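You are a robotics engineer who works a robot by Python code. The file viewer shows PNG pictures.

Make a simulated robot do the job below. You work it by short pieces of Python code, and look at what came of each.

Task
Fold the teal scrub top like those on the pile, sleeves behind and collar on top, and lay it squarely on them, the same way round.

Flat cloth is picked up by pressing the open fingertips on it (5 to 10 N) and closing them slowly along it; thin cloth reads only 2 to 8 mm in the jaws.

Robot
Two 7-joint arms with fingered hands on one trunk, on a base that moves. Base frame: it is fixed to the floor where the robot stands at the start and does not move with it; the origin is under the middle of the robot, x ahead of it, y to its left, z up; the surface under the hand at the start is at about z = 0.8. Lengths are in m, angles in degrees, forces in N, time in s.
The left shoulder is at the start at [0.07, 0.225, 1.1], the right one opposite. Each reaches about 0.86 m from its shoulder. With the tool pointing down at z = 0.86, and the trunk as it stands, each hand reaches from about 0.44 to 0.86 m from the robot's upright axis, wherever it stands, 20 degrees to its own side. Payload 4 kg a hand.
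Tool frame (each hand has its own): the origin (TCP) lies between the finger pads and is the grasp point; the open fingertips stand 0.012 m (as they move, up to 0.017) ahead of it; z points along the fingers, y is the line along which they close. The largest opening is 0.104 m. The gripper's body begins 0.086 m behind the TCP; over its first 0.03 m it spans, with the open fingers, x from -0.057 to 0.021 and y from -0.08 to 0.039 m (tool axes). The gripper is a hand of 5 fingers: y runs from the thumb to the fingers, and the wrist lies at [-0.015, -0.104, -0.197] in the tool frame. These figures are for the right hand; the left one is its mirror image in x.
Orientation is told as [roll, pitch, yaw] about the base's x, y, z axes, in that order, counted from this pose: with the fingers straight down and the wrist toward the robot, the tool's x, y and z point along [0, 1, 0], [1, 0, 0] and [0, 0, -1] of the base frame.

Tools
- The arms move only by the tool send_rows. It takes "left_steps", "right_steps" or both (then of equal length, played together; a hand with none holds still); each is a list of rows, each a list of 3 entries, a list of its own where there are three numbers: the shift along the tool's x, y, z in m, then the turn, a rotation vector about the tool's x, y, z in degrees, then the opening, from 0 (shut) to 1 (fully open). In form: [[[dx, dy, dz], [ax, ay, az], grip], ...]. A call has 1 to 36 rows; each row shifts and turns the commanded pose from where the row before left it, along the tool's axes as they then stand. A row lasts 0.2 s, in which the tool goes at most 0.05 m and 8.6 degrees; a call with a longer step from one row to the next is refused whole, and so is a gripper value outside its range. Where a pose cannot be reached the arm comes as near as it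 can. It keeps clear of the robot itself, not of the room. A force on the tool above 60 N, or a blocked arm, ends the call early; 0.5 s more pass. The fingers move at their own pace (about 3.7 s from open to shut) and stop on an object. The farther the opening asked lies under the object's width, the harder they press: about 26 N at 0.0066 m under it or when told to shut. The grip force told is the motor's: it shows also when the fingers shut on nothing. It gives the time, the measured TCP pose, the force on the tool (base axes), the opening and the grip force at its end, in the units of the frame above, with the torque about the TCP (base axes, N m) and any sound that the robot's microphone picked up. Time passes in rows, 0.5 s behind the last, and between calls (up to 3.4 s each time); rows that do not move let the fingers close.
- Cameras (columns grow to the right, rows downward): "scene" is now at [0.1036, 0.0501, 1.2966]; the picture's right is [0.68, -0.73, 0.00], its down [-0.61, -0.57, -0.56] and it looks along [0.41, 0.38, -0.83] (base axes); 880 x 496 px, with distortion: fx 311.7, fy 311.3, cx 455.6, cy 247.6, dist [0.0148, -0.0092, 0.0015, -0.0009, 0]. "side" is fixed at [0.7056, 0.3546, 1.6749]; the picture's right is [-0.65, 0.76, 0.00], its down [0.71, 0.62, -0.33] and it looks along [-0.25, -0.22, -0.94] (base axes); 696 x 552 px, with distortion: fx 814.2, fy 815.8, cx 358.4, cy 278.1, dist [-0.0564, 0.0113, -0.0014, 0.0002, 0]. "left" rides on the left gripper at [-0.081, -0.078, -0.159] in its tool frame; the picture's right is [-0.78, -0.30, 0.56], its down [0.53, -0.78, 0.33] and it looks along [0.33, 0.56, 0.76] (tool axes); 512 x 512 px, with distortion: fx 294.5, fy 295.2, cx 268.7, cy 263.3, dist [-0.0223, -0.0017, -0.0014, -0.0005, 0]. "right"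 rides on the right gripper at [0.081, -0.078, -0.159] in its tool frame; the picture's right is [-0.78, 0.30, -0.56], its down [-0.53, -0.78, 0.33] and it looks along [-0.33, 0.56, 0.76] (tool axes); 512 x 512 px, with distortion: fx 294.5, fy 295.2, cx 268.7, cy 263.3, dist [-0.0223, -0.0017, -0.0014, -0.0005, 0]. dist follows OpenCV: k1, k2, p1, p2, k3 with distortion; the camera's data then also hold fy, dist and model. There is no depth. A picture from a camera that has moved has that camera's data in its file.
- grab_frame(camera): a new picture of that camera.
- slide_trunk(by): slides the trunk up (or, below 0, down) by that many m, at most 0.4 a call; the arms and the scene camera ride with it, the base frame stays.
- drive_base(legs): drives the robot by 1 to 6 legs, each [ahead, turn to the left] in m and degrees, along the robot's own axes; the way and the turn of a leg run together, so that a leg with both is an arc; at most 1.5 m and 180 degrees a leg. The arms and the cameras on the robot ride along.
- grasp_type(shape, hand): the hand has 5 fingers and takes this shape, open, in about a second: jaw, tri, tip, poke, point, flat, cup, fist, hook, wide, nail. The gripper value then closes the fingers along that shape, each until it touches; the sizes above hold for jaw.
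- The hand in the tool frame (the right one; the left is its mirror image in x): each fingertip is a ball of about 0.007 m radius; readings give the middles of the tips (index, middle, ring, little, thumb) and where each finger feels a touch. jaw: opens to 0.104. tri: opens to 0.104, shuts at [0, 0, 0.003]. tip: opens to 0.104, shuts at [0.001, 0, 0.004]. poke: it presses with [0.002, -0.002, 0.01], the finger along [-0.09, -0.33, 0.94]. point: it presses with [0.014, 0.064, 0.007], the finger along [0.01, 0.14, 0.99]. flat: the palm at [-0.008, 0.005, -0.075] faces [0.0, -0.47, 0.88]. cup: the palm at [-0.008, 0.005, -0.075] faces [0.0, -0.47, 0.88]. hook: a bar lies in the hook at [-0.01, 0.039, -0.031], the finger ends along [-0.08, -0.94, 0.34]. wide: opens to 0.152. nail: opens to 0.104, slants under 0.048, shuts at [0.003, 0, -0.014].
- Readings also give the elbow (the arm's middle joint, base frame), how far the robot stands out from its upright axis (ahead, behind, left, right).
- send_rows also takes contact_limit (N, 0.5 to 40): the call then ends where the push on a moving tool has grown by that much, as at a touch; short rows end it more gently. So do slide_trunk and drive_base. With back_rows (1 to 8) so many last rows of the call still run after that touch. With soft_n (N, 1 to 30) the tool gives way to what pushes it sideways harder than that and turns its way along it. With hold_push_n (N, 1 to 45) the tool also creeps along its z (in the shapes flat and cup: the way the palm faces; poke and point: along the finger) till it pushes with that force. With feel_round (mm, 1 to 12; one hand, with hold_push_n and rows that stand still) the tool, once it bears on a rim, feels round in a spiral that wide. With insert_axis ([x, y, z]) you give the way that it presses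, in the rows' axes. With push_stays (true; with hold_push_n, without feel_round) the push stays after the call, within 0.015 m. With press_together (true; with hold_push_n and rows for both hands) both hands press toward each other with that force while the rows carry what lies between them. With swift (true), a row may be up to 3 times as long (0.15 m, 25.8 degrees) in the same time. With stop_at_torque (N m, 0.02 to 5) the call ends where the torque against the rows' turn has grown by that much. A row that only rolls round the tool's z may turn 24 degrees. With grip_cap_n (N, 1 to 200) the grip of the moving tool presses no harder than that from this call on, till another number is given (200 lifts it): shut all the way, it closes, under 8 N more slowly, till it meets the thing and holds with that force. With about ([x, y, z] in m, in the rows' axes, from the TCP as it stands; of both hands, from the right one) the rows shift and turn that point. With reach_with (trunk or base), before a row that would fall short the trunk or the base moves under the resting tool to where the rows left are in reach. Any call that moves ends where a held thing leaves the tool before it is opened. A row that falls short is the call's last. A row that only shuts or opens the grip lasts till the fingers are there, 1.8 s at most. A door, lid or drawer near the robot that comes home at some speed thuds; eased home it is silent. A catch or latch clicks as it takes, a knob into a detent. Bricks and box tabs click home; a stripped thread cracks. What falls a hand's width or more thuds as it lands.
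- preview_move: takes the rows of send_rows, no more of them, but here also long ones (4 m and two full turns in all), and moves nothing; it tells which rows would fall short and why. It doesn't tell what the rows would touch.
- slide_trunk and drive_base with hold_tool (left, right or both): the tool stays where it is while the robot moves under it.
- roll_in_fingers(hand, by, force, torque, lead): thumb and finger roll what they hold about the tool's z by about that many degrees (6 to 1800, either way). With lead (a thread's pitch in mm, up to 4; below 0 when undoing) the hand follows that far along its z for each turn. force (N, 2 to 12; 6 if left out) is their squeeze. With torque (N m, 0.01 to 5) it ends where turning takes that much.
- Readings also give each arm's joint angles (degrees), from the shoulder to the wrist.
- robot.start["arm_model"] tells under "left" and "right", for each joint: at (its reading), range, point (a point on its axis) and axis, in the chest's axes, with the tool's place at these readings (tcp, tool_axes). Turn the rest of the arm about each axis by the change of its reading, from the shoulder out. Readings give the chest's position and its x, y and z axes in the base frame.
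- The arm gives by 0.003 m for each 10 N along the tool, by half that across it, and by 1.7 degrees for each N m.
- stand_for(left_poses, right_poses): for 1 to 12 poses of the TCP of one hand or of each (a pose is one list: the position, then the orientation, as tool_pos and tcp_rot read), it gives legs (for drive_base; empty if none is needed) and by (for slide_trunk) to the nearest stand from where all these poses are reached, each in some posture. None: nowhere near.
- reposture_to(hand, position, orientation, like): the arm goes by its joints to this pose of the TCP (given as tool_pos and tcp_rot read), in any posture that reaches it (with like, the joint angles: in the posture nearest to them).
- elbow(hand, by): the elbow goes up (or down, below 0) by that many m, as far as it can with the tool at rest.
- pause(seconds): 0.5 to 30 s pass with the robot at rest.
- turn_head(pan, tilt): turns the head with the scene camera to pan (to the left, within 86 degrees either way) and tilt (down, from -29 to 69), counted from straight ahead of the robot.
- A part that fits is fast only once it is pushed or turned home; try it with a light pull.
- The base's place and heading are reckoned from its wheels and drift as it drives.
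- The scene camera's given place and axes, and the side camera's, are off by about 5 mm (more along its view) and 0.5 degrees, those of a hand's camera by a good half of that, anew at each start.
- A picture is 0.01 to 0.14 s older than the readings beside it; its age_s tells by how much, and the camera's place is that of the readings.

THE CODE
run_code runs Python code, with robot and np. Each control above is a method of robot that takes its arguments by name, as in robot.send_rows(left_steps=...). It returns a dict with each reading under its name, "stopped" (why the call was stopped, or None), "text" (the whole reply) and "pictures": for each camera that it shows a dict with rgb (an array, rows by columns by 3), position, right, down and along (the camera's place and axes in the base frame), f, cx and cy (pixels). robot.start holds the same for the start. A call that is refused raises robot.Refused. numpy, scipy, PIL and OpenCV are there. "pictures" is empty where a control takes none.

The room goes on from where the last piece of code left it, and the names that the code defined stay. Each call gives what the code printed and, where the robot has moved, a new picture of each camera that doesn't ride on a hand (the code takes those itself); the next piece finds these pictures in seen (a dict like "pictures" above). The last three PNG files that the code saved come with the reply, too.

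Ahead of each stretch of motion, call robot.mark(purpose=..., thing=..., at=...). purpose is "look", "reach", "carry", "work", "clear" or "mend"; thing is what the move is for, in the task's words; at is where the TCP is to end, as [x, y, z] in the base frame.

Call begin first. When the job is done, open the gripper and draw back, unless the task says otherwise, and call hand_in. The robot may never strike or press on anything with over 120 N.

Request:
begin()

```text
The code runs in /workdir/runs/start0.
time: 0.0
left_tool_pos: [0.368, 0.4871, 1.0407]
left_tcp_rot: [-0.1, 0.0, -0.1]
left_force: [0.0, 0.0, 0.0]
left_ft_torque: [0.0, 0.0, 0.0]
left_width: 0.1038
left_grip_force: 0.1
left_shape: jaw
left_fingertips: [[-0.0067, 0.0584, 0.0028], [0.0111, 0.0589, 0.0041], [0.0281, 0.06, 0.0003], [0.0426, 0.0569, -0.0183], [-0.0001, -0.0588, 0.0023]]
left_joint angles: [-24.2, 72.6, 66.7, 117.8, 84.8, -97.7, 11.8]
left_elbow: [0.044, 0.545, 1.023]
right_tool_pos: [0.5067, 0.0457, 1.1231]
right_tcp_rot: [0.0, 0.1, 0.0]
right_force: [0.0, 0.0, 0.0]
right_ft_torque: [0.0, 0.0, 0.0]
right_width: 0.1038
right_grip_force: 0.0
right_shape: jaw
right_fingertips: [[0.0054, 0.0575, 0.0031], [-0.0112, 0.0591, 0.0042], [-0.0278, 0.0589, 0.0009], [-0.0427, 0.0569, -0.0184], [0.0001, -0.0588, 0.0022]]
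right_joint angles: [112.8, 10.4, -77.0, 92.0, -103.7, 100.5, -101.2]
right_elbow: [0.371, -0.266, 1.232]
trunk travel left (down, up): [-0.595, 0.345]
robot x, y, heading: [0.0039, 0.0029, -0.1]
stands out: [0.58, 0.27, 0.61, 0.33]
chest position: [0.0002, 0.0002, 1.1002]
chest axes: [[1.0, 0.0, -0.0001], [0.0, 1.0, -0.0002], [0.0001, 0.0002, 1.0]]
head pan, tilt: [43.0, 56.0]
at 0 s; pictures: scene, side
```

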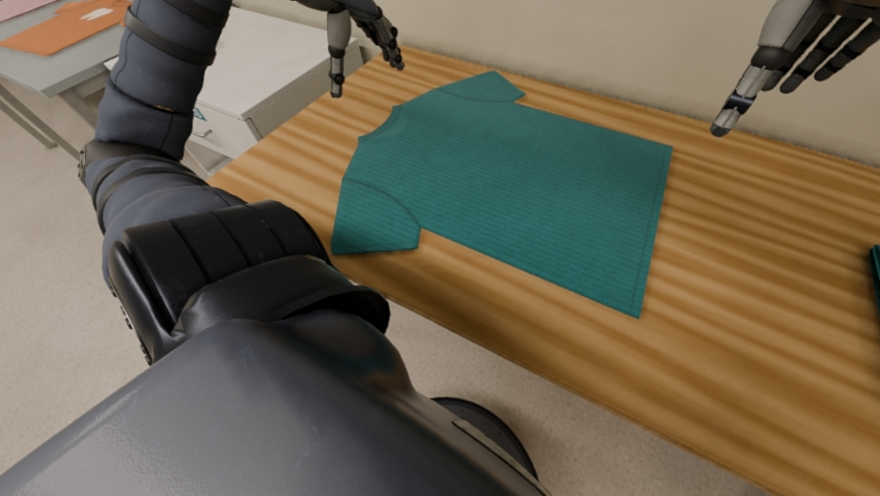

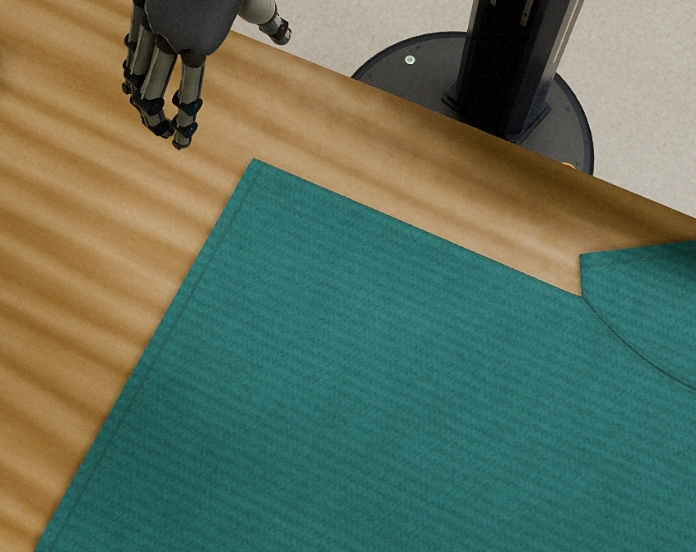

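```python
import numpy as np, cv2, json
from PIL import Image
print(robot.start.keys())
for k,v in robot.start.items():
    if k not in('pictures','text'): print(k, v)
for k,v in robot.start['pictures'].items():
    print(k,{a:b for a,b in v.items() if a!='rgb'})
L=robot.grab_frame(camera='left'); R=robot.grab_frame(camera='right')
print(L.keys())
Image.fromarray(L['pictures']['left']['rgb']).save('l.png'); Image.fromarray(R['pictures']['right']['rgb']).save('r.png')
print([m for m in dir(robot) if not m.startswith('_')])
```

```text
dict_keys(['stopped', 'text', 'time', 'left_tool_pos', 'left_tcp_rot', 'left_force', 'left_ft_torque', 'left_width', 'left_grip_force', 'left_shape', 'left_fingertips', 'left_joint angles', 'left_elbow', 'right_tool_pos', 'right_tcp_rot', 'right_force', 'right_ft_torque', 'right_width', 'right_grip_force', 'right_shape', 'right_fingertips', 'right_joint angles', 'right_elbow', 'trunk travel left (down, up)', 'robot x, y, heading', 'stands out', 'chest position', 'chest axes', 'head pan, tilt', 'pictures', 'arm_model'])
stopped None
time 0.0
left_tool_pos [0.368, 0.4871, 1.0407]
left_tcp_rot [-0.1, 0.0, -0.1]
left_force [0.0, 0.0, 0.0]
left_ft_torque [0.0, 0.0, 0.0]
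left_width 0.1038
left_grip_force 0.1
left_shape jaw
left_fingertips [[-0.0067, 0.0584, 0.0028], [0.0111, 0.0589, 0.0041], [0.0281, 0.06, 0.0003], [0.0426, 0.0569, -0.0183], [-0.0001, -0.0588, 0.0023]]
left_joint angles [-24.2, 72.6, 66.7, 117.8, 84.8, -97.7, 11.8]
left_elbow [0.044, 0.545, 1.023]
right_tool_pos [0.5067, 0.0457, 1.1231]
right_tcp_rot [0.0, 0.1, 0.0]
right_force [0.0, 0.0, 0.0]
right_ft_torque [0.0, 0.0, 0.0]
right_width 0.1038
right_grip_force 0.0
right_shape jaw
right_fingertips [[0.0054, 0.0575, 0.0031], [-0.0112, 0.0591, 0.0042], [-0.0278, 0.0589, 0.0009], [-0.0427, 0.0569, -0.0184], [0.0001, -0.0588, 0.0022]]
right_joint angles [112.8, 10.4, -77.0, 92.0, -103.7, 100.5, -101.2]
right_elbow [0.371, -0.266, 1.232]
trunk travel left (down, up) [-0.595, 0.345]
robot x, y, heading [0.0039, 0.0029, -0.1]
stands out [0.58, 0.27, 0.61, 0.33]
chest position [0.0002, 0.0002, 1.1002]
chest axes [[1.0, 0.0, -0.0001], [0.0, 1.0, -0.0002], [0.0001, 0.0002, 1.0]]
head pan, tilt [43.0, 56.0]
arm_model {'left': {'at': [-24.21, 72.55, 66.73, 117.82, 84.76, -97.72, 11.77], 'range': [[-66.0, 170.0], [-23.0, 147.0], [-147.0, 147.0], [2.0, 144.0], [-164.0, 164.0], [-115.0, 115.0], [-172.0, 172.0]], 'point': [[0.0698, 0.1548, 0.0001], [0.0698, 0.2248, 0.0001], [0.0577, 0.3192, -0.0269], [0.0437, 0.5451, -0.0773], [0.117, 0.5445, -0.0076], [0.2633, 0.502, 0.1381], [0.2964, 0.5019, 0.0942]], 'axis': [[0.0, -1.0, -0.0002], [0.9121, 0.0001, -0.41], [0.1229, -0.9541, 0.2732], [0.6834, -0.1183, -0.7204], [-0.6938, 0.2017, -0.6913], [-0.1637, -0.979, -0.1214], [-0.6017, 0.0016, 0.7987]], 'slides': [False, False, False, False, False, False, False], 'tcp': [0.3677, 0.4867, -0.0591], 'tool_axes': [[0.0009, 1.0, -0.0013], [1.0, -0.0009, -0.0002], [-0.0002, -0.0013, -1.0]]}, 'right': {'at':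 [112.84, 10.42, -77.04, 92.03, -103.74, 100.54, -101.22], 'range': [[-66.0, 170.0], [-23.0, 147.0], [-147.0, 147.0], [2.0, 144.0], [-164.0, 164.0], [-115.0, 115.0], [-172.0, 172.0]], 'point': [[0.0698, -0.1552, 0.0], [0.0698, -0.2252, 0.0], [0.1596, -0.2431, 0.0378], [0.3704, -0.2658, 0.1315], [0.3929, -0.1731, 0.1653], [0.402, 0.0302, 0.2205], [0.4351, 0.0302, 0.1765]], 'axis': [[0.0, -1.0, -0.0002], [0.3883, 0.0002, -0.9215], [0.9063, -0.1809, 0.3818], [-0.4158, -0.2207, 0.8823], [0.0433, 0.9642, 0.2616], [-0.7836, 0.1951, -0.5898], [0.6013, 0.0, -0.799]], 'slides': [False, False, False, False, False, False, False], 'tcp': [0.5064, 0.0452, 0.0232], 'tool_axes': [[0.0005, 1.0, 0.0004], [1.0, -0.0005, -0.0006], [-0.0006, 0.0004, -1.0]]}}
scene {'position': array([0.1036, 0.0501, 1.2966]), 'right': array([ 6.821e-01, -7.313e-01,  1.000e-04]), 'down': array([-0.6063, -0.5655, -0.5591]), 'along': array([ 0.4089,  0.3813, -0.8291]), 'f': 311.7, 'cx': 455.6, 'cy': 247.6, 'fy': 311.3, 'dist': array([ 0.0148, -0.0092,  0.0015, -0.0009,  0.    ]), 'model': 'radial', 'age_s': 0.022}
right {'position': array([0.4292, 0.1271, 1.2825]), 'right': array([ 0.2962, -0.776 ,  0.5569]), 'down': array([-0.7779, -0.5342, -0.3309]), 'along': array([ 0.5542, -0.3351, -0.7619]), 'f': 294.5, 'cx': 268.7, 'cy': 263.3, 'fy': 295.2, 'dist': array([-0.0223, -0.0017, -0.0014, -0.0005,  0.    ]), 'model': 'radial', 'age_s': 0.051}
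left {'position': array([0.2891, 0.4062, 1.2008]), 'right': array([-0.2977, -0.7771, -0.5546]), 'down': array([-0.7765,  0.535 , -0.3329]), 'along': array([ 0.5553,  0.3315, -0.7627]), 'f': 294.5, 'cx': 268.7, 'cy': 263.3, 'fy': 295.2, 'dist': array([-0.0223, -0.0017, -0.0014, -0.0005,  0.    ]), 'model': 'radial', 'age_s': 0.022}
side {'position': array([0.7056, 0.3546, 1.6749]), 'right': array([-0.6545,  0.7561,  0.    ]), 'down': array([ 0.7136,  0.6177, -0.3305]), 'along': array([-0.2499, -0.2163, -0.9438]), 'f': 814.2, 'cx': 358.4, 'cy': 278.1, 'fy': 815.8, 'dist': array([-0.0564,  0.0113, -0.0014,  0.0002,  0.    ]), 'model': 'radial', 'age_s': 0.025}
dict_keys(['stopped', 'text', 'taken', 'pictures'])
['Refused', 'start']
at 0 s; pictures: l.png, r.png
```

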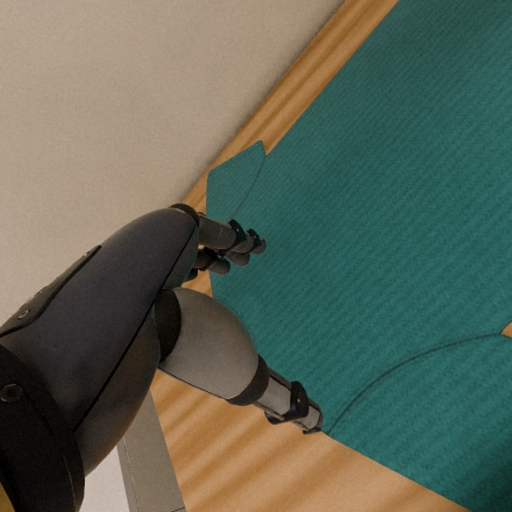

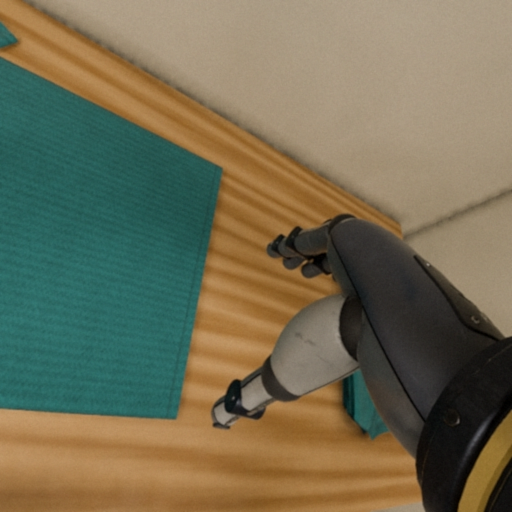

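```python
def K(p): return np.array([[p['f'],0,p['cx']],[0,p.get('fy',p['f']),p['cy']],[0,0,1.]])
def Rc(p): return np.array([p['right'],p['down'],p['along']])
def proj(p,P):
    P=np.asarray(P,float).reshape(-1,3)
    c=(P-p['position'])@Rc(p).T
    z=np.maximum(c[:,2],1e-3)
    x=c[:,0]/z;y=c[:,1]/z
    k1,k2,p1,p2,k3=p['dist']; r2=x*x+y*y
    rad=1+k1*r2+k2*r2*r2+k3*r2**3
    xd=x*rad+2*p1*x*y+p2*(r2+2*x*x); yd=y*rad+p1*(r2+2*y*y)+2*p2*x*y
    uv=np.stack([p['f']*xd+p['cx'],p.get('fy',p['f'])*yd+p['cy']],1)
    uv[(c[:,2]<0.01)|(r2>4)]=-1000
    return uv
def ray(p,uv):
    u=cv2.undistortPoints(np.array(uv,float).reshape(-1,1,2),K(p),np.array(p['dist'],float)).reshape(-1,2)
    d=np.c_[u,np.ones(len(u))]@Rc(p)
    return d/np.linalg.norm(d,axis=1)[:,None]
def unp(p,uv,z=0.8):
    d=ray(p,uv); t=(z-p['position'][2])/d[:,2]
    return p['position']+d*t[:,None]
def tri(obs):
    A=np.zeros((3,3));b=np.zeros(3)
    for p,uv in obs:
        d=ray(p,uv)[0];M=np.eye(3)-np.outer(d,d);A+=M;b+=M@p['position']
    X=np.linalg.solve(A,b)
    return X,[float(np.linalg.norm(np.cross(X-p['position'],ray(p,uv)[0]))) for p,uv in obs]
def ortho(p,x0=0.15,x1=1.0,y0=-0.7,y1=0.85,z=0.8,s=800,grid=0.1,name=None):
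    # up = +x, left = +y
    H=int(round((x1-x0)*s));W=int(round((y1-y0)*s))
    xs=x1-(np.arange(H)+.5)/s; ys=y1-(np.arange(W)+.5)/s
    X,Y=np.meshgrid(xs,ys,indexing='ij')
    uv=proj(p,np.stack([X.ravel(),Y.ravel(),np.full(X.size,z)],1)).astype(np.float32)
    im=cv2.remap(p['rgb'],uv[:,0].reshape(H,W),uv[:,1].reshape(H,W),cv2.INTER_CUBIC)
    if grid:
        ov=im.copy()
        for x in np.arange(np.ceil(x0/grid)*grid,x1,grid):
            r=int((x1-x)*s); cv2.line(ov,(0,r),(W,r),(255,255,255),1); cv2.putText(im,'%.2f'%x,(2,r-2),0,0.4,(255,255,0),1);cv2.putText(ov,'%.2f'%x,(2,r-2),0,0.4,(255,255,0),1)
        for y in np.arange(np.ceil(y0/grid)*grid,y1,grid):
            c=int((y1-y)*s); cv2.line(ov,(c,0),(c,H),(255,255,255),1); cv2.putText(im,'%.2f'%y,(c+2,12),0,0.4,(255,255,0),1);cv2.putText(ov,'%.2f'%y,(c+2,12),0,0.4,(255,255,0),1)
        im=cv2.addWeighted(im,0.75,ov,0.25,0)
    if name: Image.fromarray(im).save(name)
    return im
def crop(p,u0,v0,u1,v1,k=4,name=None,gain=1.0):
    im=cv2.resize(p['rgb'][v0:v1,u0:u1],None,fx=k,fy=k,interpolation=cv2.INTER_CUBIC)
    im=np.clip(im.astype(float)*gain,0,255).astype(np.uint8)
    if name: Image.fromarray(im).save(name)
    return im
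def grab(c): return robot.grab_frame(camera=c)['pictures'][c]
S0=robot.start['pictures']['scene']; D0=robot.start['pictures']['side']; L0=L['pictures']['left']; R0=R['pictures']['right']
ortho(S0,name='o0.png')
robot.mark(purpose='look',thing='the pile of folded scrub tops',at=[0.5067,0.0457,1.1231])
r=robot.turn_head(pan=-25,tilt=50)
print(r['text'])
```

```text
time: 1.8
left_tool_pos: [0.368, 0.4871, 1.0407]
left_tcp_rot: [-0.1, 0.0, -0.1]
left_force: [0.0, 0.0, 0.1]
left_ft_torque: [0.0, 0.01, -0.01]
left_width: 0.1038
left_grip_force: 0.2
left_shape: jaw
left_fingertips: [[-0.0067, 0.0584, 0.0028], [0.0111, 0.0589, 0.0041], [0.0281, 0.06, 0.0003], [0.0426, 0.0569, -0.0183], [-0.0001, -0.0588, 0.0023]]
left_joint angles: [-24.2, 72.6, 66.7, 117.8, 84.8, -97.7, 11.8]
left_elbow: [0.044, 0.545, 1.023]
right_tool_pos: [0.5067, 0.0457, 1.1231]
right_tcp_rot: [0.0, 0.1, 0.0]
right_force: [0.1, 0.0, -0.1]
right_ft_torque: [0.0, -0.01, 0.0]
right_width: 0.1038
right_grip_force: 0.1
right_shape: jaw
right_fingertips: [[0.0054, 0.0575, 0.0031], [-0.0112, 0.0591, 0.0042], [-0.0278, 0.0589, 0.0009], [-0.0427, 0.0569, -0.0184], [0.0001, -0.0588, 0.0022]]
right_joint angles: [112.8, 10.4, -77.0, 92.0, -103.7, 100.5, -101.2]
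right_elbow: [0.371, -0.266, 1.232]
trunk travel left (down, up): [-0.595, 0.345]
robot x, y, heading: [0.0039, 0.0029, -0.1]
stands out: [0.58, 0.27, 0.61, 0.33]
chest position: [0.0002, 0.0002, 1.1002]
chest axes: [[1.0, 0.0, -0.0001], [0.0, 1.0, -0.0002], [0.0001, 0.0002, 1.0]]
head pan, tilt: [-25.0, 50.0]
at 2 s; pictures: scene, side, o0.png
```

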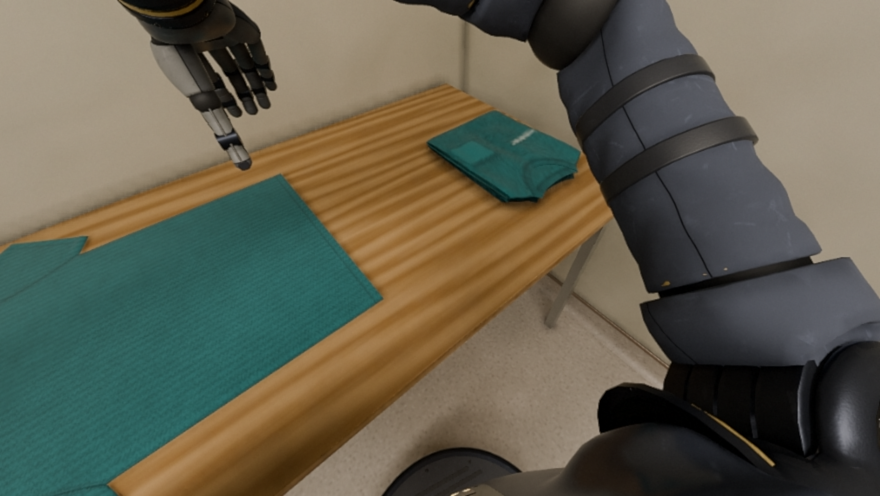

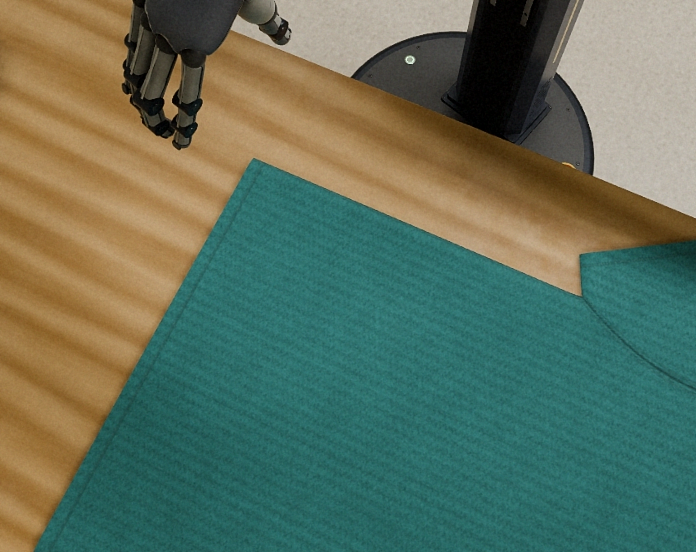

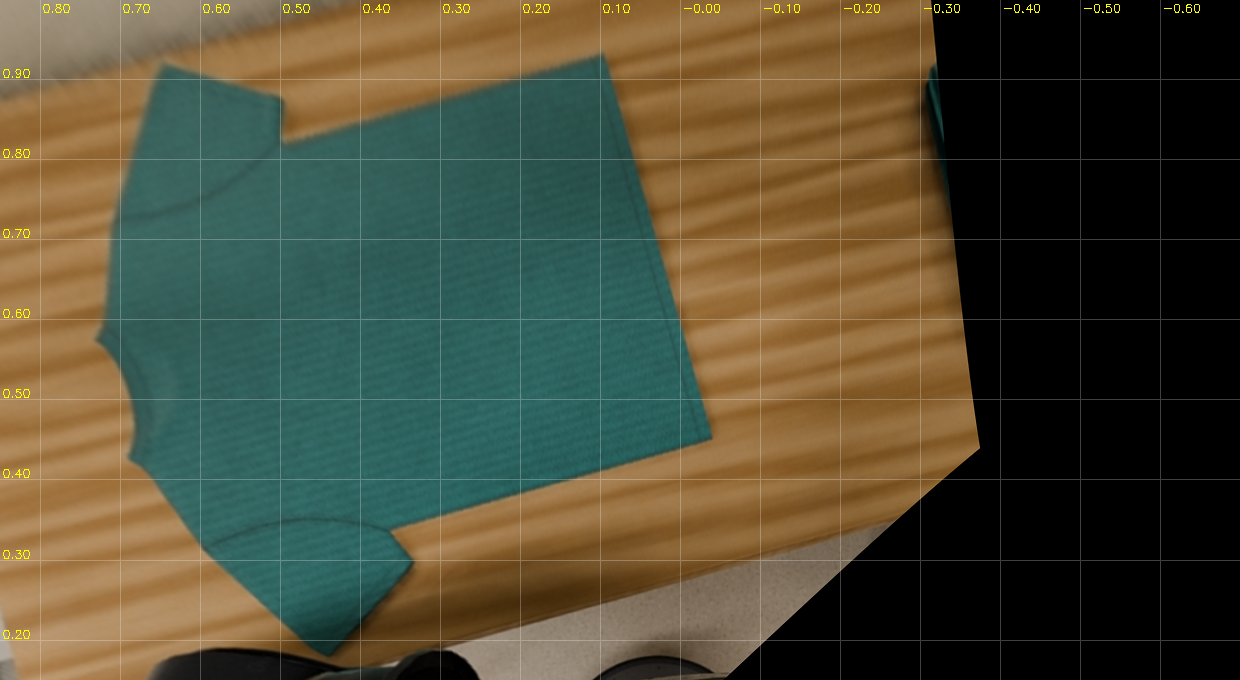

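```python
S1=seen['scene']; print({a:b for a,b in S1.items() if a!='rgb'})
ortho(S1,x0=0.3,x1=1.3,y0=-0.9,y1=0.3,s=900,name='o1.png')
crop(S1,410,80,610,220,k=6,name='c1.png',gain=1.5)
ortho(S1,x0=0.45,x1=1.0,y0=-0.75,y1=-0.2,z=0.83,s=1600,name='o2.png',grid=0.05)
```

```text
{'position': array([ 0.122 , -0.0333,  1.3047]), 'right': array([-4.234e-01, -9.060e-01,  2.000e-04]), 'down': array([-0.6938,  0.324 , -0.6432]), 'along': array([ 0.5826, -0.2724, -0.7657]), 'f': 311.7, 'cx': 455.6, 'cy': 247.6, 'fy': 311.3, 'dist': array([ 0.0148, -0.0092,  0.0015, -0.0009,  0.    ]), 'model': 'radial', 'age_s': 0.044}
at 2 s; pictures: o1.png, c1.png, o2.png
```

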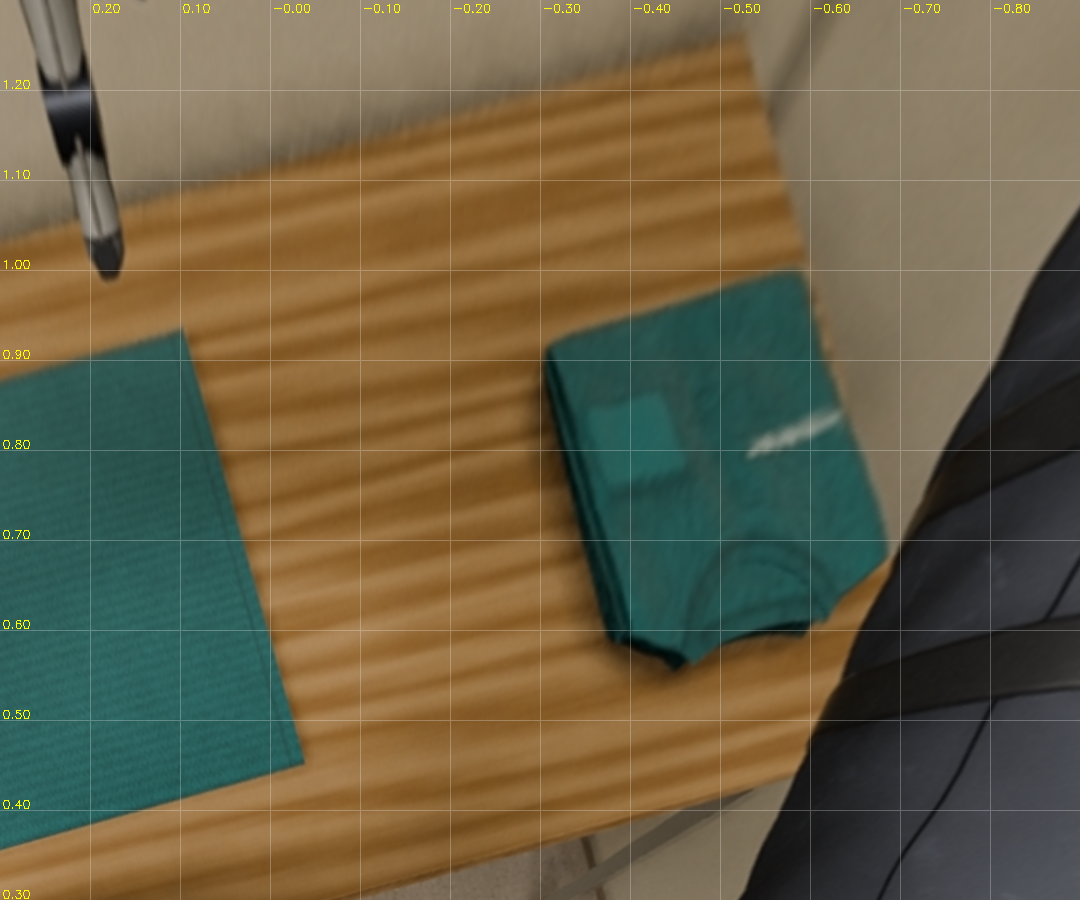

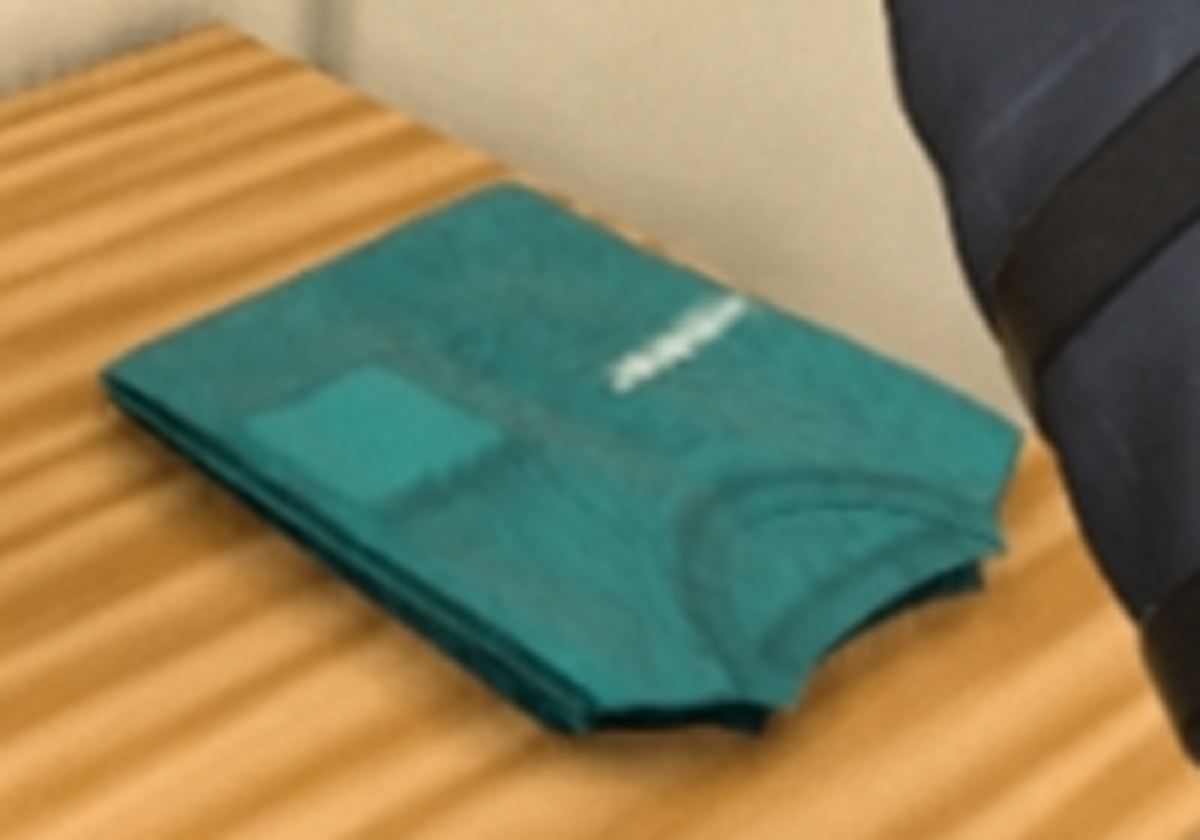

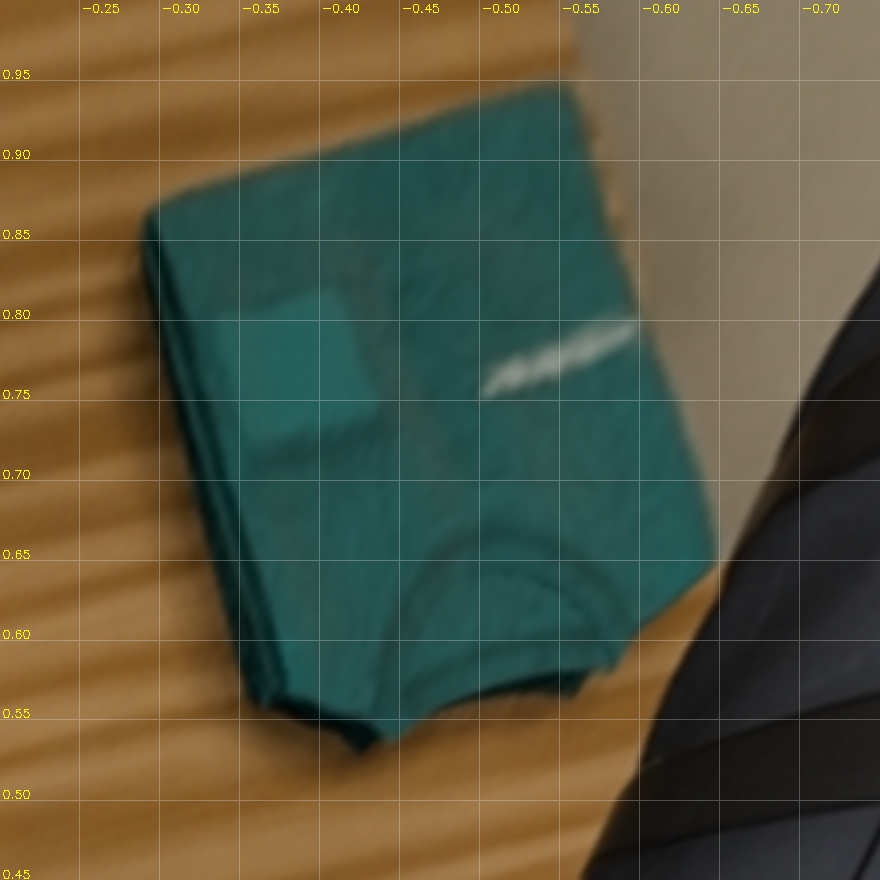

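```python
def tealmask(im):
    im=im.astype(int); return ((im[...,1]-im[...,0])>12).astype(np.uint8)
def poly(p,eps=2.0):
    m=tealmask(p['rgb']); m=cv2.morphologyEx(m,cv2.MORPH_OPEN,np.ones((2,2),np.uint8))
    cs,_=cv2.findContours(m,cv2.RETR_EXTERNAL,cv2.CHAIN_APPROX_NONE)
    return [cv2.approxPolyDP(c,eps,True).reshape(-1,2) for c in cs if cv2.contourArea(c)>300]
for n,p in dict(S0=S0,S1=S1,D0=D0,L0=L0,R0=R0).items():
    print(n,[q.tolist() for q in poly(p)])
print('hem near',tri([(S0,(640,318)),(S1,(383,298)),(D0,(253.5,158)),(R0,(176.5,418.5))]))
print('hem far',tri([(S0,(672,146)),(S1,(282,175)),(R0,(222,168))]))
print('armpit near',tri([(S0,(421,228)),(S1,(107,484)),(D0,(582,296)),(L0,(501,334))]))
im=D0['rgb'].copy()
for z in (0.1,0.15,0.4,0.6,0.8):
    for a,b in((0,0),):
        q=proj(D0,[[a,b,z]])[0]; cv2.circle(im,tuple(int(t) for t in q),3,(255,0,0),-1); print(z,q)
for z in (0.1,):
    c=proj(D0,[[0.27*np.cos(t),0.27*np.sin(t),z] for t in np.linspace(0,6.28,60)])
    for q in c: cv2.circle(im,tuple(int(t) for t in q),1,(255,255,0),-1)
Image.fromarray(cv2.resize(np.clip(im[0:260,330:696]*1.8,0,255).astype(np.uint8),None,fx=3,fy=3,interpolation=cv2.INTER_CUBIC)).save('c1.png')
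```

```text
S0 [[[360, 138], [359, 148], [342, 185], [333, 240], [335, 254], [415, 249], [423, 228], [639, 318], [672, 148], [517, 105], [514, 102], [524, 94], [495, 72], [435, 90], [394, 108], [392, 116], [381, 128]]]
S1 [[[382, 297], [281, 176], [84, 255], [80, 252], [87, 238], [12, 246], [0, 255], [0, 495], [117, 495], [107, 486], [113, 479], [382, 300]], [[429, 143], [434, 150], [503, 201], [543, 197], [554, 184], [572, 177], [577, 171], [576, 164], [580, 155], [579, 151], [496, 112]]]
D0 [[[35, 551], [695, 551], [695, 242], [582, 255], [580, 258], [583, 296], [578, 297], [253, 160]]]
L0 [[[400, 0], [268, 157], [262, 143], [259, 142], [211, 172], [207, 216], [221, 222], [233, 220], [243, 232], [251, 230], [264, 239], [267, 246], [261, 254], [250, 254], [250, 261], [244, 267], [238, 267], [225, 258], [231, 266], [229, 273], [219, 276], [211, 272], [214, 298], [239, 319], [268, 367], [290, 383], [298, 382], [308, 398], [320, 407], [324, 418], [322, 430], [329, 436], [473, 511], [511, 511], [511, 339], [501, 335], [511, 322], [511, 0]]]
R0 [[[358, 371], [345, 381], [345, 403], [355, 421], [374, 438], [388, 429], [375, 409], [361, 371]], [[0, 59], [0, 408], [175, 419], [222, 170]]]
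hem near (array([ 0.44677596, -0.03693122,  0.80924344]), [0.0033055203733698088, 0.0018865545860357012, 0.0027895181782250033, 0.0055161735662887425])
hem far (array([0.9263612 , 0.09681024, 0.79929266]), [0.0038725579670216064, 0.003461853136438222, 0.005492853398466933])
armpit near (array([0.32981731, 0.35711419, 0.80955216]), [0.002184613616505721, 0.0024507167916886902, 0.003122262197663248, 0.0025297901979677655])
0.1 [448.97548089 183.41109097]
0.15 [451.48509233 172.82801209]
0.4 [466.41149802 109.7632009 ]
0.6 [482.21493988  42.77128681]
0.8 [503.26944108 -46.82503606]
at 2 s; pictures: c1.png
```

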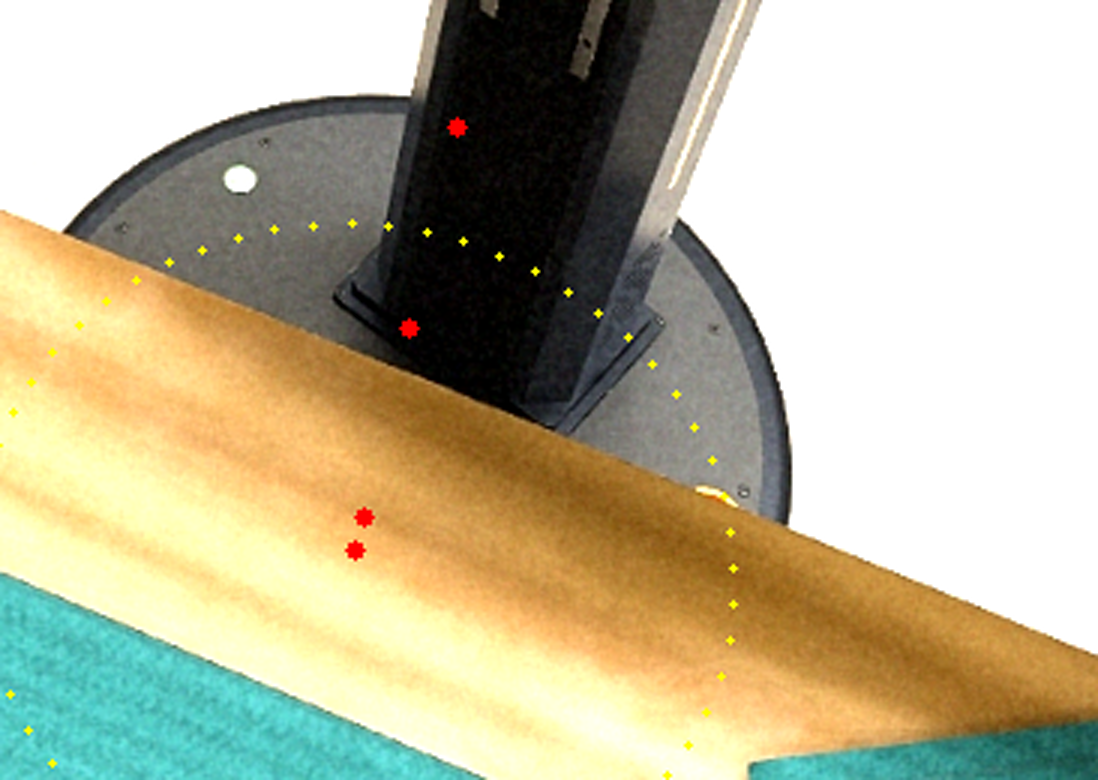

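```python
# base disc fit
pts=np.array([(65,232),(150,155),(250,110),(370,95),(700,240),(760,330),(790,450),(788,520)])/3+[330,0]
for z in (0.25,0.3,0.33,0.36):
    P=unp(D0,pts,z)[:,:2]; A=np.c_[2*P,np.ones(len(P))]; s=np.linalg.lstsq(A,(P**2).sum(1),rcond=None)[0]; print(z,s[:2],np.sqrt(s[2]+s[0]**2+s[1]**2))
col=np.array([(335,295),(555,432),(665,320),(385,305),(525,402),(575,400),(645,300)])/3+[330,0]
print(unp(D0,col,0.31).round(3))
e=unp(D0,[(232,30),(696,218)],0.805); print('edge',e, np.degrees(np.arctan2(*(e[1]-e[0])[[1,0]])))
h=unp(D0,[(253.5,158),(33,551),(582,296)],0.805); print(h, np.degrees(np.arctan2(*(h[1]-h[0])[[1,0]])),np.degrees(np.arctan2(*(h[2]-h[0])[[1,0]])))
TH=np.radians(15.5)
def T(P):
    P=np.asarray(P,float); c,s=np.cos(TH),np.sin(TH); Q=P.copy(); Q[...,0]=c*P[...,0]+s*P[...,1]; Q[...,1]=-s*P[...,0]+c*P[...,1]; return Q
def B(P):
    P=np.asarray(P,float); c,s=np.cos(TH),np.sin(TH); Q=P.copy(); Q[...,0]=c*P[...,0]-s*P[...,1]; Q[...,1]=s*P[...,0]+c*P[...,1]; return Q
def Tcam(p):
    q=dict(p)
    for k in('position','right','down','along'): q[k]=T(p[k])
    return q
np.set_printoptions(precision=3,suppress=True,linewidth=160)
print('edge',T(e)); print('side',T(h))
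print('S0',T(unp(S0,[(640,318),(672,146),(514,102),(526,94),(496,71),(435,89),(394,106),(358,138),(342,180),(333,254),(418,248),(421,228)],0.805)))
print('L0',T(unp(L0,[(268,157),(261,140),(209,172),(501,334),(329,435)],0.805)))
print('R0',T(unp(R0,[(176.5,418.5),(222,168),(18,41)],0.805)))
print('wall R0',T(unp(R0,[(25,0),(200,104),(401,226)],0.805)))
print('wall L0',T(unp(L0,[(345,0),(190,192)],0.805)))
print('S1 table',T(unp(S1,[(447,84),(612,216),(300,480)],0.805)))
print('S1 floor',T(unp(S1,[(550,325),(560,285),(665,365)],0.0)))
ortho(Tcam(S0),x0=0.2,x1=1.15,y0=-0.4,y1=0.85,z=0.805,name='o0.png')
ortho(Tcam(S1),x0=0.2,x1=1.15,y0=-1.0,y1=0.3,z=0.805,name='o1.png')
```

```text
0.25 [-0.01404287 -0.00353435] 0.2639429645700563
0.3 [0.01120953 0.00903265] 0.25468115796713464
0.33 [0.02636097 0.01657285] 0.2491240740053819
0.36 [0.04151241 0.02411305] 0.24356699004362914
[[-0.038 -0.077  0.31 ]
 [-0.052  0.09   0.31 ]
 [-0.164  0.095  0.31 ]
 [-0.054 -0.048  0.31 ]
 [-0.057  0.063  0.31 ]
 [-0.079  0.086  0.31 ]
 [-0.167  0.076  0.31 ]]
edge [[ 0.32798338 -0.18544212  0.805     ]
 [ 0.15985807  0.40606656  0.805     ]] 105.86681124458867
[[ 0.44258819 -0.03897049  0.805     ]
 [ 0.9187965   0.09666407  0.805     ]
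 [ 0.32641236  0.35998331  0.805     ]] 15.898114316857317 106.23562408855092
edge [[ 0.266 -0.266  0.805]
 [ 0.263  0.349  0.805]]
side [[ 0.416 -0.156  0.805]
 [ 0.911 -0.152  0.805]
 [ 0.411  0.26   0.805]]
S0 [[ 0.424 -0.16   0.805]
 [ 0.916 -0.155  0.805]
 [ 0.915  0.255  0.805]
 [ 0.968  0.24   0.805]
 [ 1.047  0.366  0.805]
 [ 0.871  0.482  0.805]
 [ 0.745  0.539  0.805]
 [ 0.588  0.541  0.805]
 [ 0.452  0.481  0.805]
 [ 0.289  0.37   0.805]
 [ 0.373  0.237  0.805]
 [ 0.417  0.256  0.805]]
L0 [[0.907 0.26  0.805]
 [0.966 0.24  0.805]
 [1.047 0.374 0.805]
 [0.411 0.256 0.805]
 [0.448 0.483 0.805]]
R0 [[ 0.424 -0.152  0.805]
 [ 0.91  -0.147  0.805]
 [ 0.96   0.244  0.805]]
wall R0 [[ 1.062  0.274  0.805]
 [ 1.057 -0.066  0.805]
 [ 1.052 -0.813  0.805]]
wall L0 [[ 1.067 -0.118  0.805]
 [ 1.056  0.444  0.805]]
S1 table [[ 1.056 -0.834  0.805]
 [ 0.267 -0.671  0.805]
 [ 0.262  0.066  0.805]]
S1 floor [[ 0.317 -0.805  0.   ]
 [ 0.421 -1.014  0.   ]
 [-0.104 -1.024  0.   ]]
at 2 s; pictures: o0.png, o1.png
```

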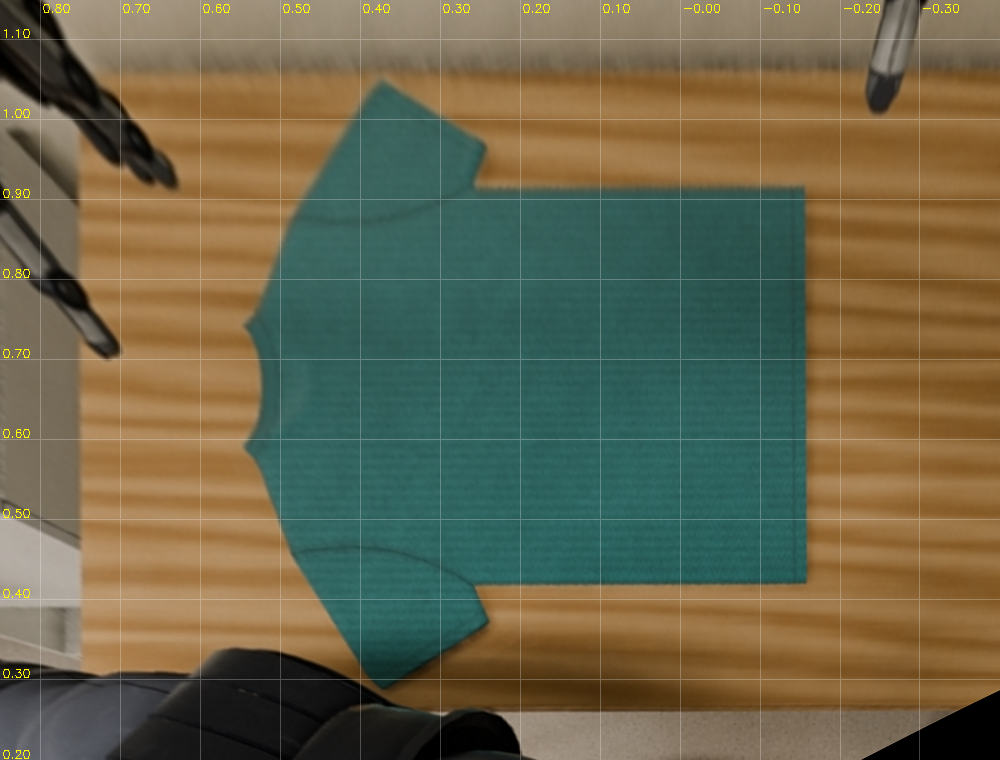

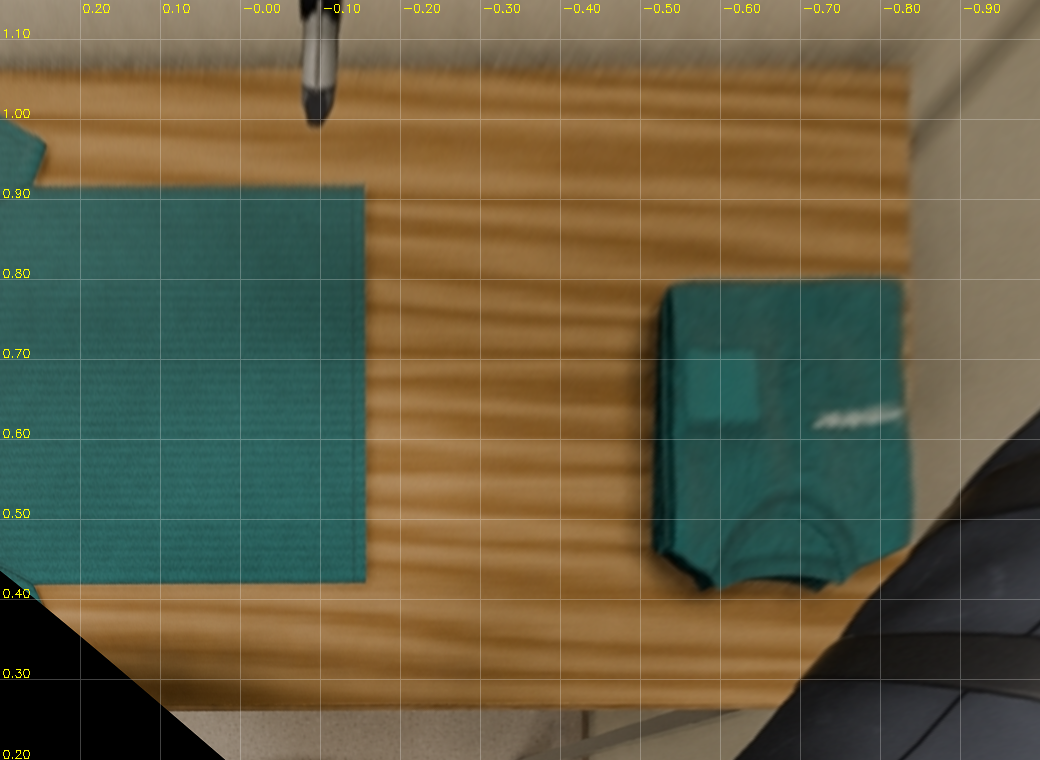

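```python
from scipy.spatial.transform import Rotation as Rot, Slerp
from scipy.optimize import least_squares
RZ=np.array([[0,1,0],[1,0,0],[0,0,-1.]]).T
def RM(rpy): return Rot.from_euler('xyz',rpy,degrees=True).as_matrix()@RZ
def RPY(R): return Rot.from_matrix(R@RZ.T).as_euler('xyz',degrees=True)
def TR(yaw=0,pitch=0,roll=0): return RM([roll,pitch,yaw+np.degrees(TH)])  # yaw in the table frame; pitch>0: tips toward the wrist side
AM=robot.start['arm_model']
def fk(h,q,full=False):
    m=AM[h]; R=np.eye(3); t=np.zeros(3); pts=[]
    for i in range(7):
        a=np.array(m['axis'][i]);a/=np.linalg.norm(a);p=np.array(m['point'][i])
        pts.append(R@p+t)
        Ri=Rot.from_rotvec(a*np.radians(q[i]-m['at'][i])).as_matrix()
        t=R@(p-Ri@p)+t; R=R@Ri
    P=R@np.array(m['tcp'])+t; Rt=R@np.array(m['tool_axes']).T
    return (P,Rt,pts) if full else (P,Rt)
def ik(h,P,R,q0,w=0.0004):
    lo,hi=np.array(AM[h]['range']).T
    q0=np.clip(q0,lo+3.01,hi-3.01)
    def f(q):
        p,r=fk(h,q); return np.r_[(p-P)*10,Rot.from_matrix(r@R.T).as_rotvec()*2,(q-q0)*w*0.1]
    s=least_squares(f,q0,bounds=(lo+3,hi-3),max_nfev=60)
    p,r=fk(h,s.x); return s.x,np.linalg.norm(p-P),np.degrees(np.linalg.norm(Rot.from_matrix(r@R.T).as_rotvec()))
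def chest(stand,P,R):
    # stand=(u,v,heading in table frame,chest z); P in table frame; R in base axes
    c=B([stand[0],stand[1],stand[3]]); Rz=Rot.from_euler('z',stand[2]+np.degrees(TH),degrees=True).as_matrix()
    return Rz.T@(B(P)-c),Rz.T@R
def chain(h,stand,poses,q=None,show=True):
    q=np.array(st[h+'_joint angles']) if q is None else q
    worst=0
    for P,R in poses:
        q,e,a=ik(h,*chest(stand,P,R),q); worst=max(worst,e+a*0.003)
        if show: print(h,np.round(P,3),q.round(0),'err %.3f %.1f'%(e,a),'elb',fk(h,q,True)[2][3].round(2))
    return worst,q
st=r
def cur(h): return np.array(st[h+'_tool_pos']),RM(st[h+'_tcp_rot'])
def torows(h,path,start=None):
    p,R=start if start is not None else cur(h); rows=[]
    for P,Rn,g in path:   # P in the base frame
        rows.append([(R.T@(P-p)).tolist(),Rot.from_matrix(R.T@Rn).as_rotvec(degrees=True).tolist(),float(np.clip(g,0,1))]); p,R=P,Rn
    return rows
def ease(n,k=0.25):
    t=(np.arange(n)+.5)/n; v=np.minimum(1,np.minimum(t,1-t)/k+0.15); return np.cumsum(v)/v.sum()
def spline(keys,n,k=0.25):
    # keys: (P base,R,g); smooth path through the keys, n rows
    from scipy.interpolate import PchipInterpolator as PI
    P=np.array([a[0] for a in keys]); Rs=Rot.from_matrix(np.array([a[1] for a in keys])); G=np.array([a[2] for a in keys])
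    d=np.linalg.norm(np.diff(P,axis=0),axis=1); an=np.degrees((Rs[:-1].inv()*Rs[1:]).magnitude())*0.05/8.6
    s=np.r_[0,np.cumsum(np.maximum(np.maximum(d,an),1e-4))]; s/=s[-1]; t=np.clip(ease(n,k),0,1)
    Pp=PI(s,P)(t); Rr=Slerp(s,Rs)(t).as_matrix(); Gg=np.interp(t,s,G)
    return [(Pp[i],Rr[i],Gg[i]) for i in range(n)]
def mx(rows): return max(np.linalg.norm(a[0]) for a in rows),max(np.linalg.norm(a[1]) for a in rows)
def rep(r):
    print('t',r['time'],'stopped',r['stopped'],'base',r['robot x, y, heading'],'chest z',r['chest position'][2])
    for h in('left','right'):
        print(' ',h,'T',T(r[h+'_tool_pos']).round(4).tolist(),'rpy',(np.array(r[h+'_tcp_rot'])-[0,0,np.degrees(TH)]).round(1),'F',r[h+'_force'],'w',r[h+'_width'],'gf',r[h+'_grip_force'],'q',r[h+'_joint angles'],'elb',T(r[h+'_elbow']))
    ex=[l for l in r['text'].split('\n') if not any(l.startswith(k) for k in robot.start.keys())]
    if ex: print('  ',ex)
for zc in (1.1,1.2):
    stand=(0,0,-15.5,zc); print(stand)
    chain('left',stand,[([0.335,0.37,0.815],TR()),([0.53,0.37,0.98],TR(0,15)),([0.72,0.37,0.83],TR(0,35))])
    chain('right',stand,[([0.455,-0.12,0.815],TR()),([0.53,-0.12,0.88],TR(0,15)),([0.60,-0.12,0.83],TR(0,35))])
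stand=(0.2,0.1,0,1.1); print(stand)
chain('left',stand,[([1.0,0.37,0.815],TR()),([0.8,0.37,0.98],TR(0,-15)),([0.61,0.37,0.83],TR(0,-35))])
chain('right',stand,[([0.88,-0.12,0.815],TR()),([0.8,-0.12,0.88],TR(0,-15)),([0.73,-0.12,0.83],TR(0,-35))])
```

```text
(0, 0, -15.5, 1.1)
left [0.335 0.37  0.815] [-63.  27.  63. 141.  63. -64.   7.] err 0.011 3.1 elb [-0.18  0.39 -0.14]
left [0.53 0.37 0.98] [-53.  86.  73. 107.  83. -90.  29.] err 0.000 0.0 elb [ 0.07  0.56 -0.01]
left [0.72 0.37 0.83] [-63. 143.   0.  53. 161. -50.  -8.] err 0.029 8.3 elb [0.31 0.42 0.1 ]
right [ 0.455 -0.12   0.815] [  89.   23. -105.  117. -137.   73.  -90.] err 0.000 0.0 elb [ 0.38 -0.34 -0.01]
right [ 0.53 -0.12  0.88] [  91.   15.  -92.   89. -108.   77. -119.] err 0.000 0.0 elb [ 0.39 -0.29  0.01]
right [ 0.6  -0.12  0.83] [  84.  -11.  -87.   28.  -97.   85. -156.] err 0.000 0.0 elb [ 0.39 -0.14 -0.03]
(0, 0, -15.5, 1.2)
left [0.335 0.37  0.815] [-39.   3.  52. 135.  44. -72. -18.] err 0.000 0.0 elb [-0.13  0.26 -0.26]
left [0.53 0.37 0.98] [  11.   48.   26.  110.   46. -112.   11.] err 0.000 0.0 elb [ 0.13  0.48 -0.21]
left [0.72 0.37 0.83] [ 71.  33. -28.   7.  38. -75. -14.] err 0.011 3.3 elb [ 0.34  0.4  -0.07]
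right [ 0.455 -0.12   0.815] [  84.   18. -119.  109. -149.   64.  -80.] err 0.000 0.0 elb [ 0.39 -0.31 -0.04]
right [ 0.53 -0.12  0.88] [  87.   13. -104.   86. -112.   64. -115.] err 0.000 0.0 elb [ 0.39 -0.28 -0.02]
right [ 0.6  -0.12  0.83] [  75.  -20.  -91.    8.  -97.   75. -166.] err 0.002 0.7 elb [ 0.36 -0.09 -0.08]
(0.2, 0.1, 0, 1.1)
left [1.    0.37  0.815] [-63. 144.  31.  80.  74. -15.  66.] err 0.110 11.6 elb [0.32 0.41 0.11]
left [0.8  0.37 0.98] [-37. 134.  28. 113.  55. -36.  85.] err 0.000 0.0 elb [0.23 0.45 0.18]
left [0.61 0.37 0.83] [ -4.  81. -46. 141. -41. -58. 106.] err 0.017 3.2 elb [ 0.08  0.55 -0.07]
right [ 0.88  -0.12   0.815] [  83.   40.  -94.   81. -123.   55. -127.] err 0.000 0.0 elb [ 0.33 -0.42 -0.04]
right [ 0.8  -0.12  0.88] [  81.   56.  -90.  114. -146.   63. -107.] err 0.000 0.0 elb [ 0.27 -0.49 -0.03]
right [ 0.73 -0.12  0.83] [  -3.   22.    0.  127. -161.   51. -169.] err 0.013 9.6 elb [ 0.07 -0.35 -0.31]
at 2 s; pictures: none, as the robot has not moved
```

```python
def asif(stand,P,R):
    # pose (table frame P, base R) seen from stand -> same relative pose from where the robot is now
    p,Rr=chest(stand,P,R); C=np.array(st['chest axes']).T; c=np.array(st['chest position'])
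    return c+C@p, C@Rr
def prev(stand,lp=None,rp=None,show=True):
    kw={}
    for h,ps in(('left',lp),('right',rp)):
        if ps is not None: kw[h+'_steps']=torows(h,[(*asif(stand,P,R),0.5) for P,R in ps])
    o=robot.preview_move(**kw)
    if show: print(stand,o['text'])
    return o
for stand in[(0,0,-15.5,1.1),(0,0,-15.5,1.2),(0.05,0.0,0,1.2)]:
    o=prev(stand,[([0.335,0.37,0.88],TR()),([0.335,0.37,0.815],TR()),([0.53,0.37,0.98],TR(0,15)),([0.72,0.37,0.83],TR(0,35))],
      [([0.455,-0.12,0.88],TR()),([0.455,-0.12,0.815],TR()),([0.53,-0.12,0.88],TR(0,15)),([0.60,-0.12,0.83],TR(0,35))])
print(o.keys())
```

```text
(0, 0, -15.5, 1.1) left hand would fall short: row 1, 2, 4 (row 1: joint 4 at its end (1 is at the shoulder); short by 0.045 m and 3.0 degrees; no clear posture reaches the last pose from here; it does with the base 0.1 m ahead and 0.0 to the left; it does with the tool turned by [4.0, -14.0, 0.0] degrees about the base axes; with reach_with the robot looks for a place from which the rows are in reach)
left fingertips at the last pose, as now bent (base frame): [[0.641, 0.556, 0.794], [0.636, 0.572, 0.793], [0.635, 0.589, 0.796], [0.639, 0.606, 0.813], [0.547, 0.536, 0.862]]
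right fingertips at the last pose, as now bent (base frame): [[0.653, 0.063, 0.795], [0.658, 0.046, 0.793], [0.665, 0.031, 0.797], [0.678, 0.019, 0.813], [0.563, 0.031, 0.863]]
(0, 0, -15.5, 1.2) left hand would fall short: row 4 (row 4: the arm is stretched; short by 0.02 m and 2.0 degrees; no clear posture reaches the last pose from here; it does with the base 0.1 m ahead and 0.0 to the left; it does with the tool turned by [22.0, -16.0, -12.0] degrees about the base axes; with reach_with the robot looks for a place from which the rows are in reach)
right hand would fall short: row 4 (row 4: the arm is stretched; short by 0.004 m and 1.0 degrees; the last pose is in reach with the trunk moved by -0.05 m; with reach_with the robot looks for a place from which the rows are in reach)
left fingertips at the last pose, as now bent (base frame): [[0.641, 0.556, 0.694], [0.636, 0.572, 0.693], [0.635, 0.589, 0.696], [0.639, 0.606, 0.713], [0.547, 0.536, 0.762]]
right fingertips at the last pose, as now bent (base frame): [[0.653, 0.063, 0.695], [0.658, 0.046, 0.693], [0.665, 0.031, 0.697], [0.678, 0.019, 0.713], [0.563, 0.031, 0.763]]
(0.05, 0.0, 0, 1.2) left hand would fall short: row 1, 4 (row 1: joint 4 at its end (1 is at the shoulder); short by 0.062 m and 0.0 degrees; no clear posture reaches the last pose from here; it does with the base 0.1 m ahead and 0.0 to the left; it does with the tool turned by [17.0, -21.0, -12.0] degrees about the base axes; with reach_with the robot looks for a place from which the rows are in reach)
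left fingertips at the last pose, as now bent (base frame): [[0.716, 0.364, 0.694], [0.716, 0.381, 0.693], [0.719, 0.398, 0.696], [0.728, 0.413, 0.713], [0.621, 0.37, 0.762]]
right fingertips at the last pose, as now bent (base frame): [[0.596, -0.114, 0.695], [0.596, -0.131, 0.693], [0.599, -0.148, 0.696], [0.608, -0.163, 0.713], [0.501, -0.12, 0.762]]
dict_keys(['stopped', 'text', 'left hand would fall short', 'left fingertips at the last pose, as now bent (base frame)', 'right fingertips at the last pose, as now bent (base frame)', 'pictures'])
at 2 s; pictures: scene, side
```

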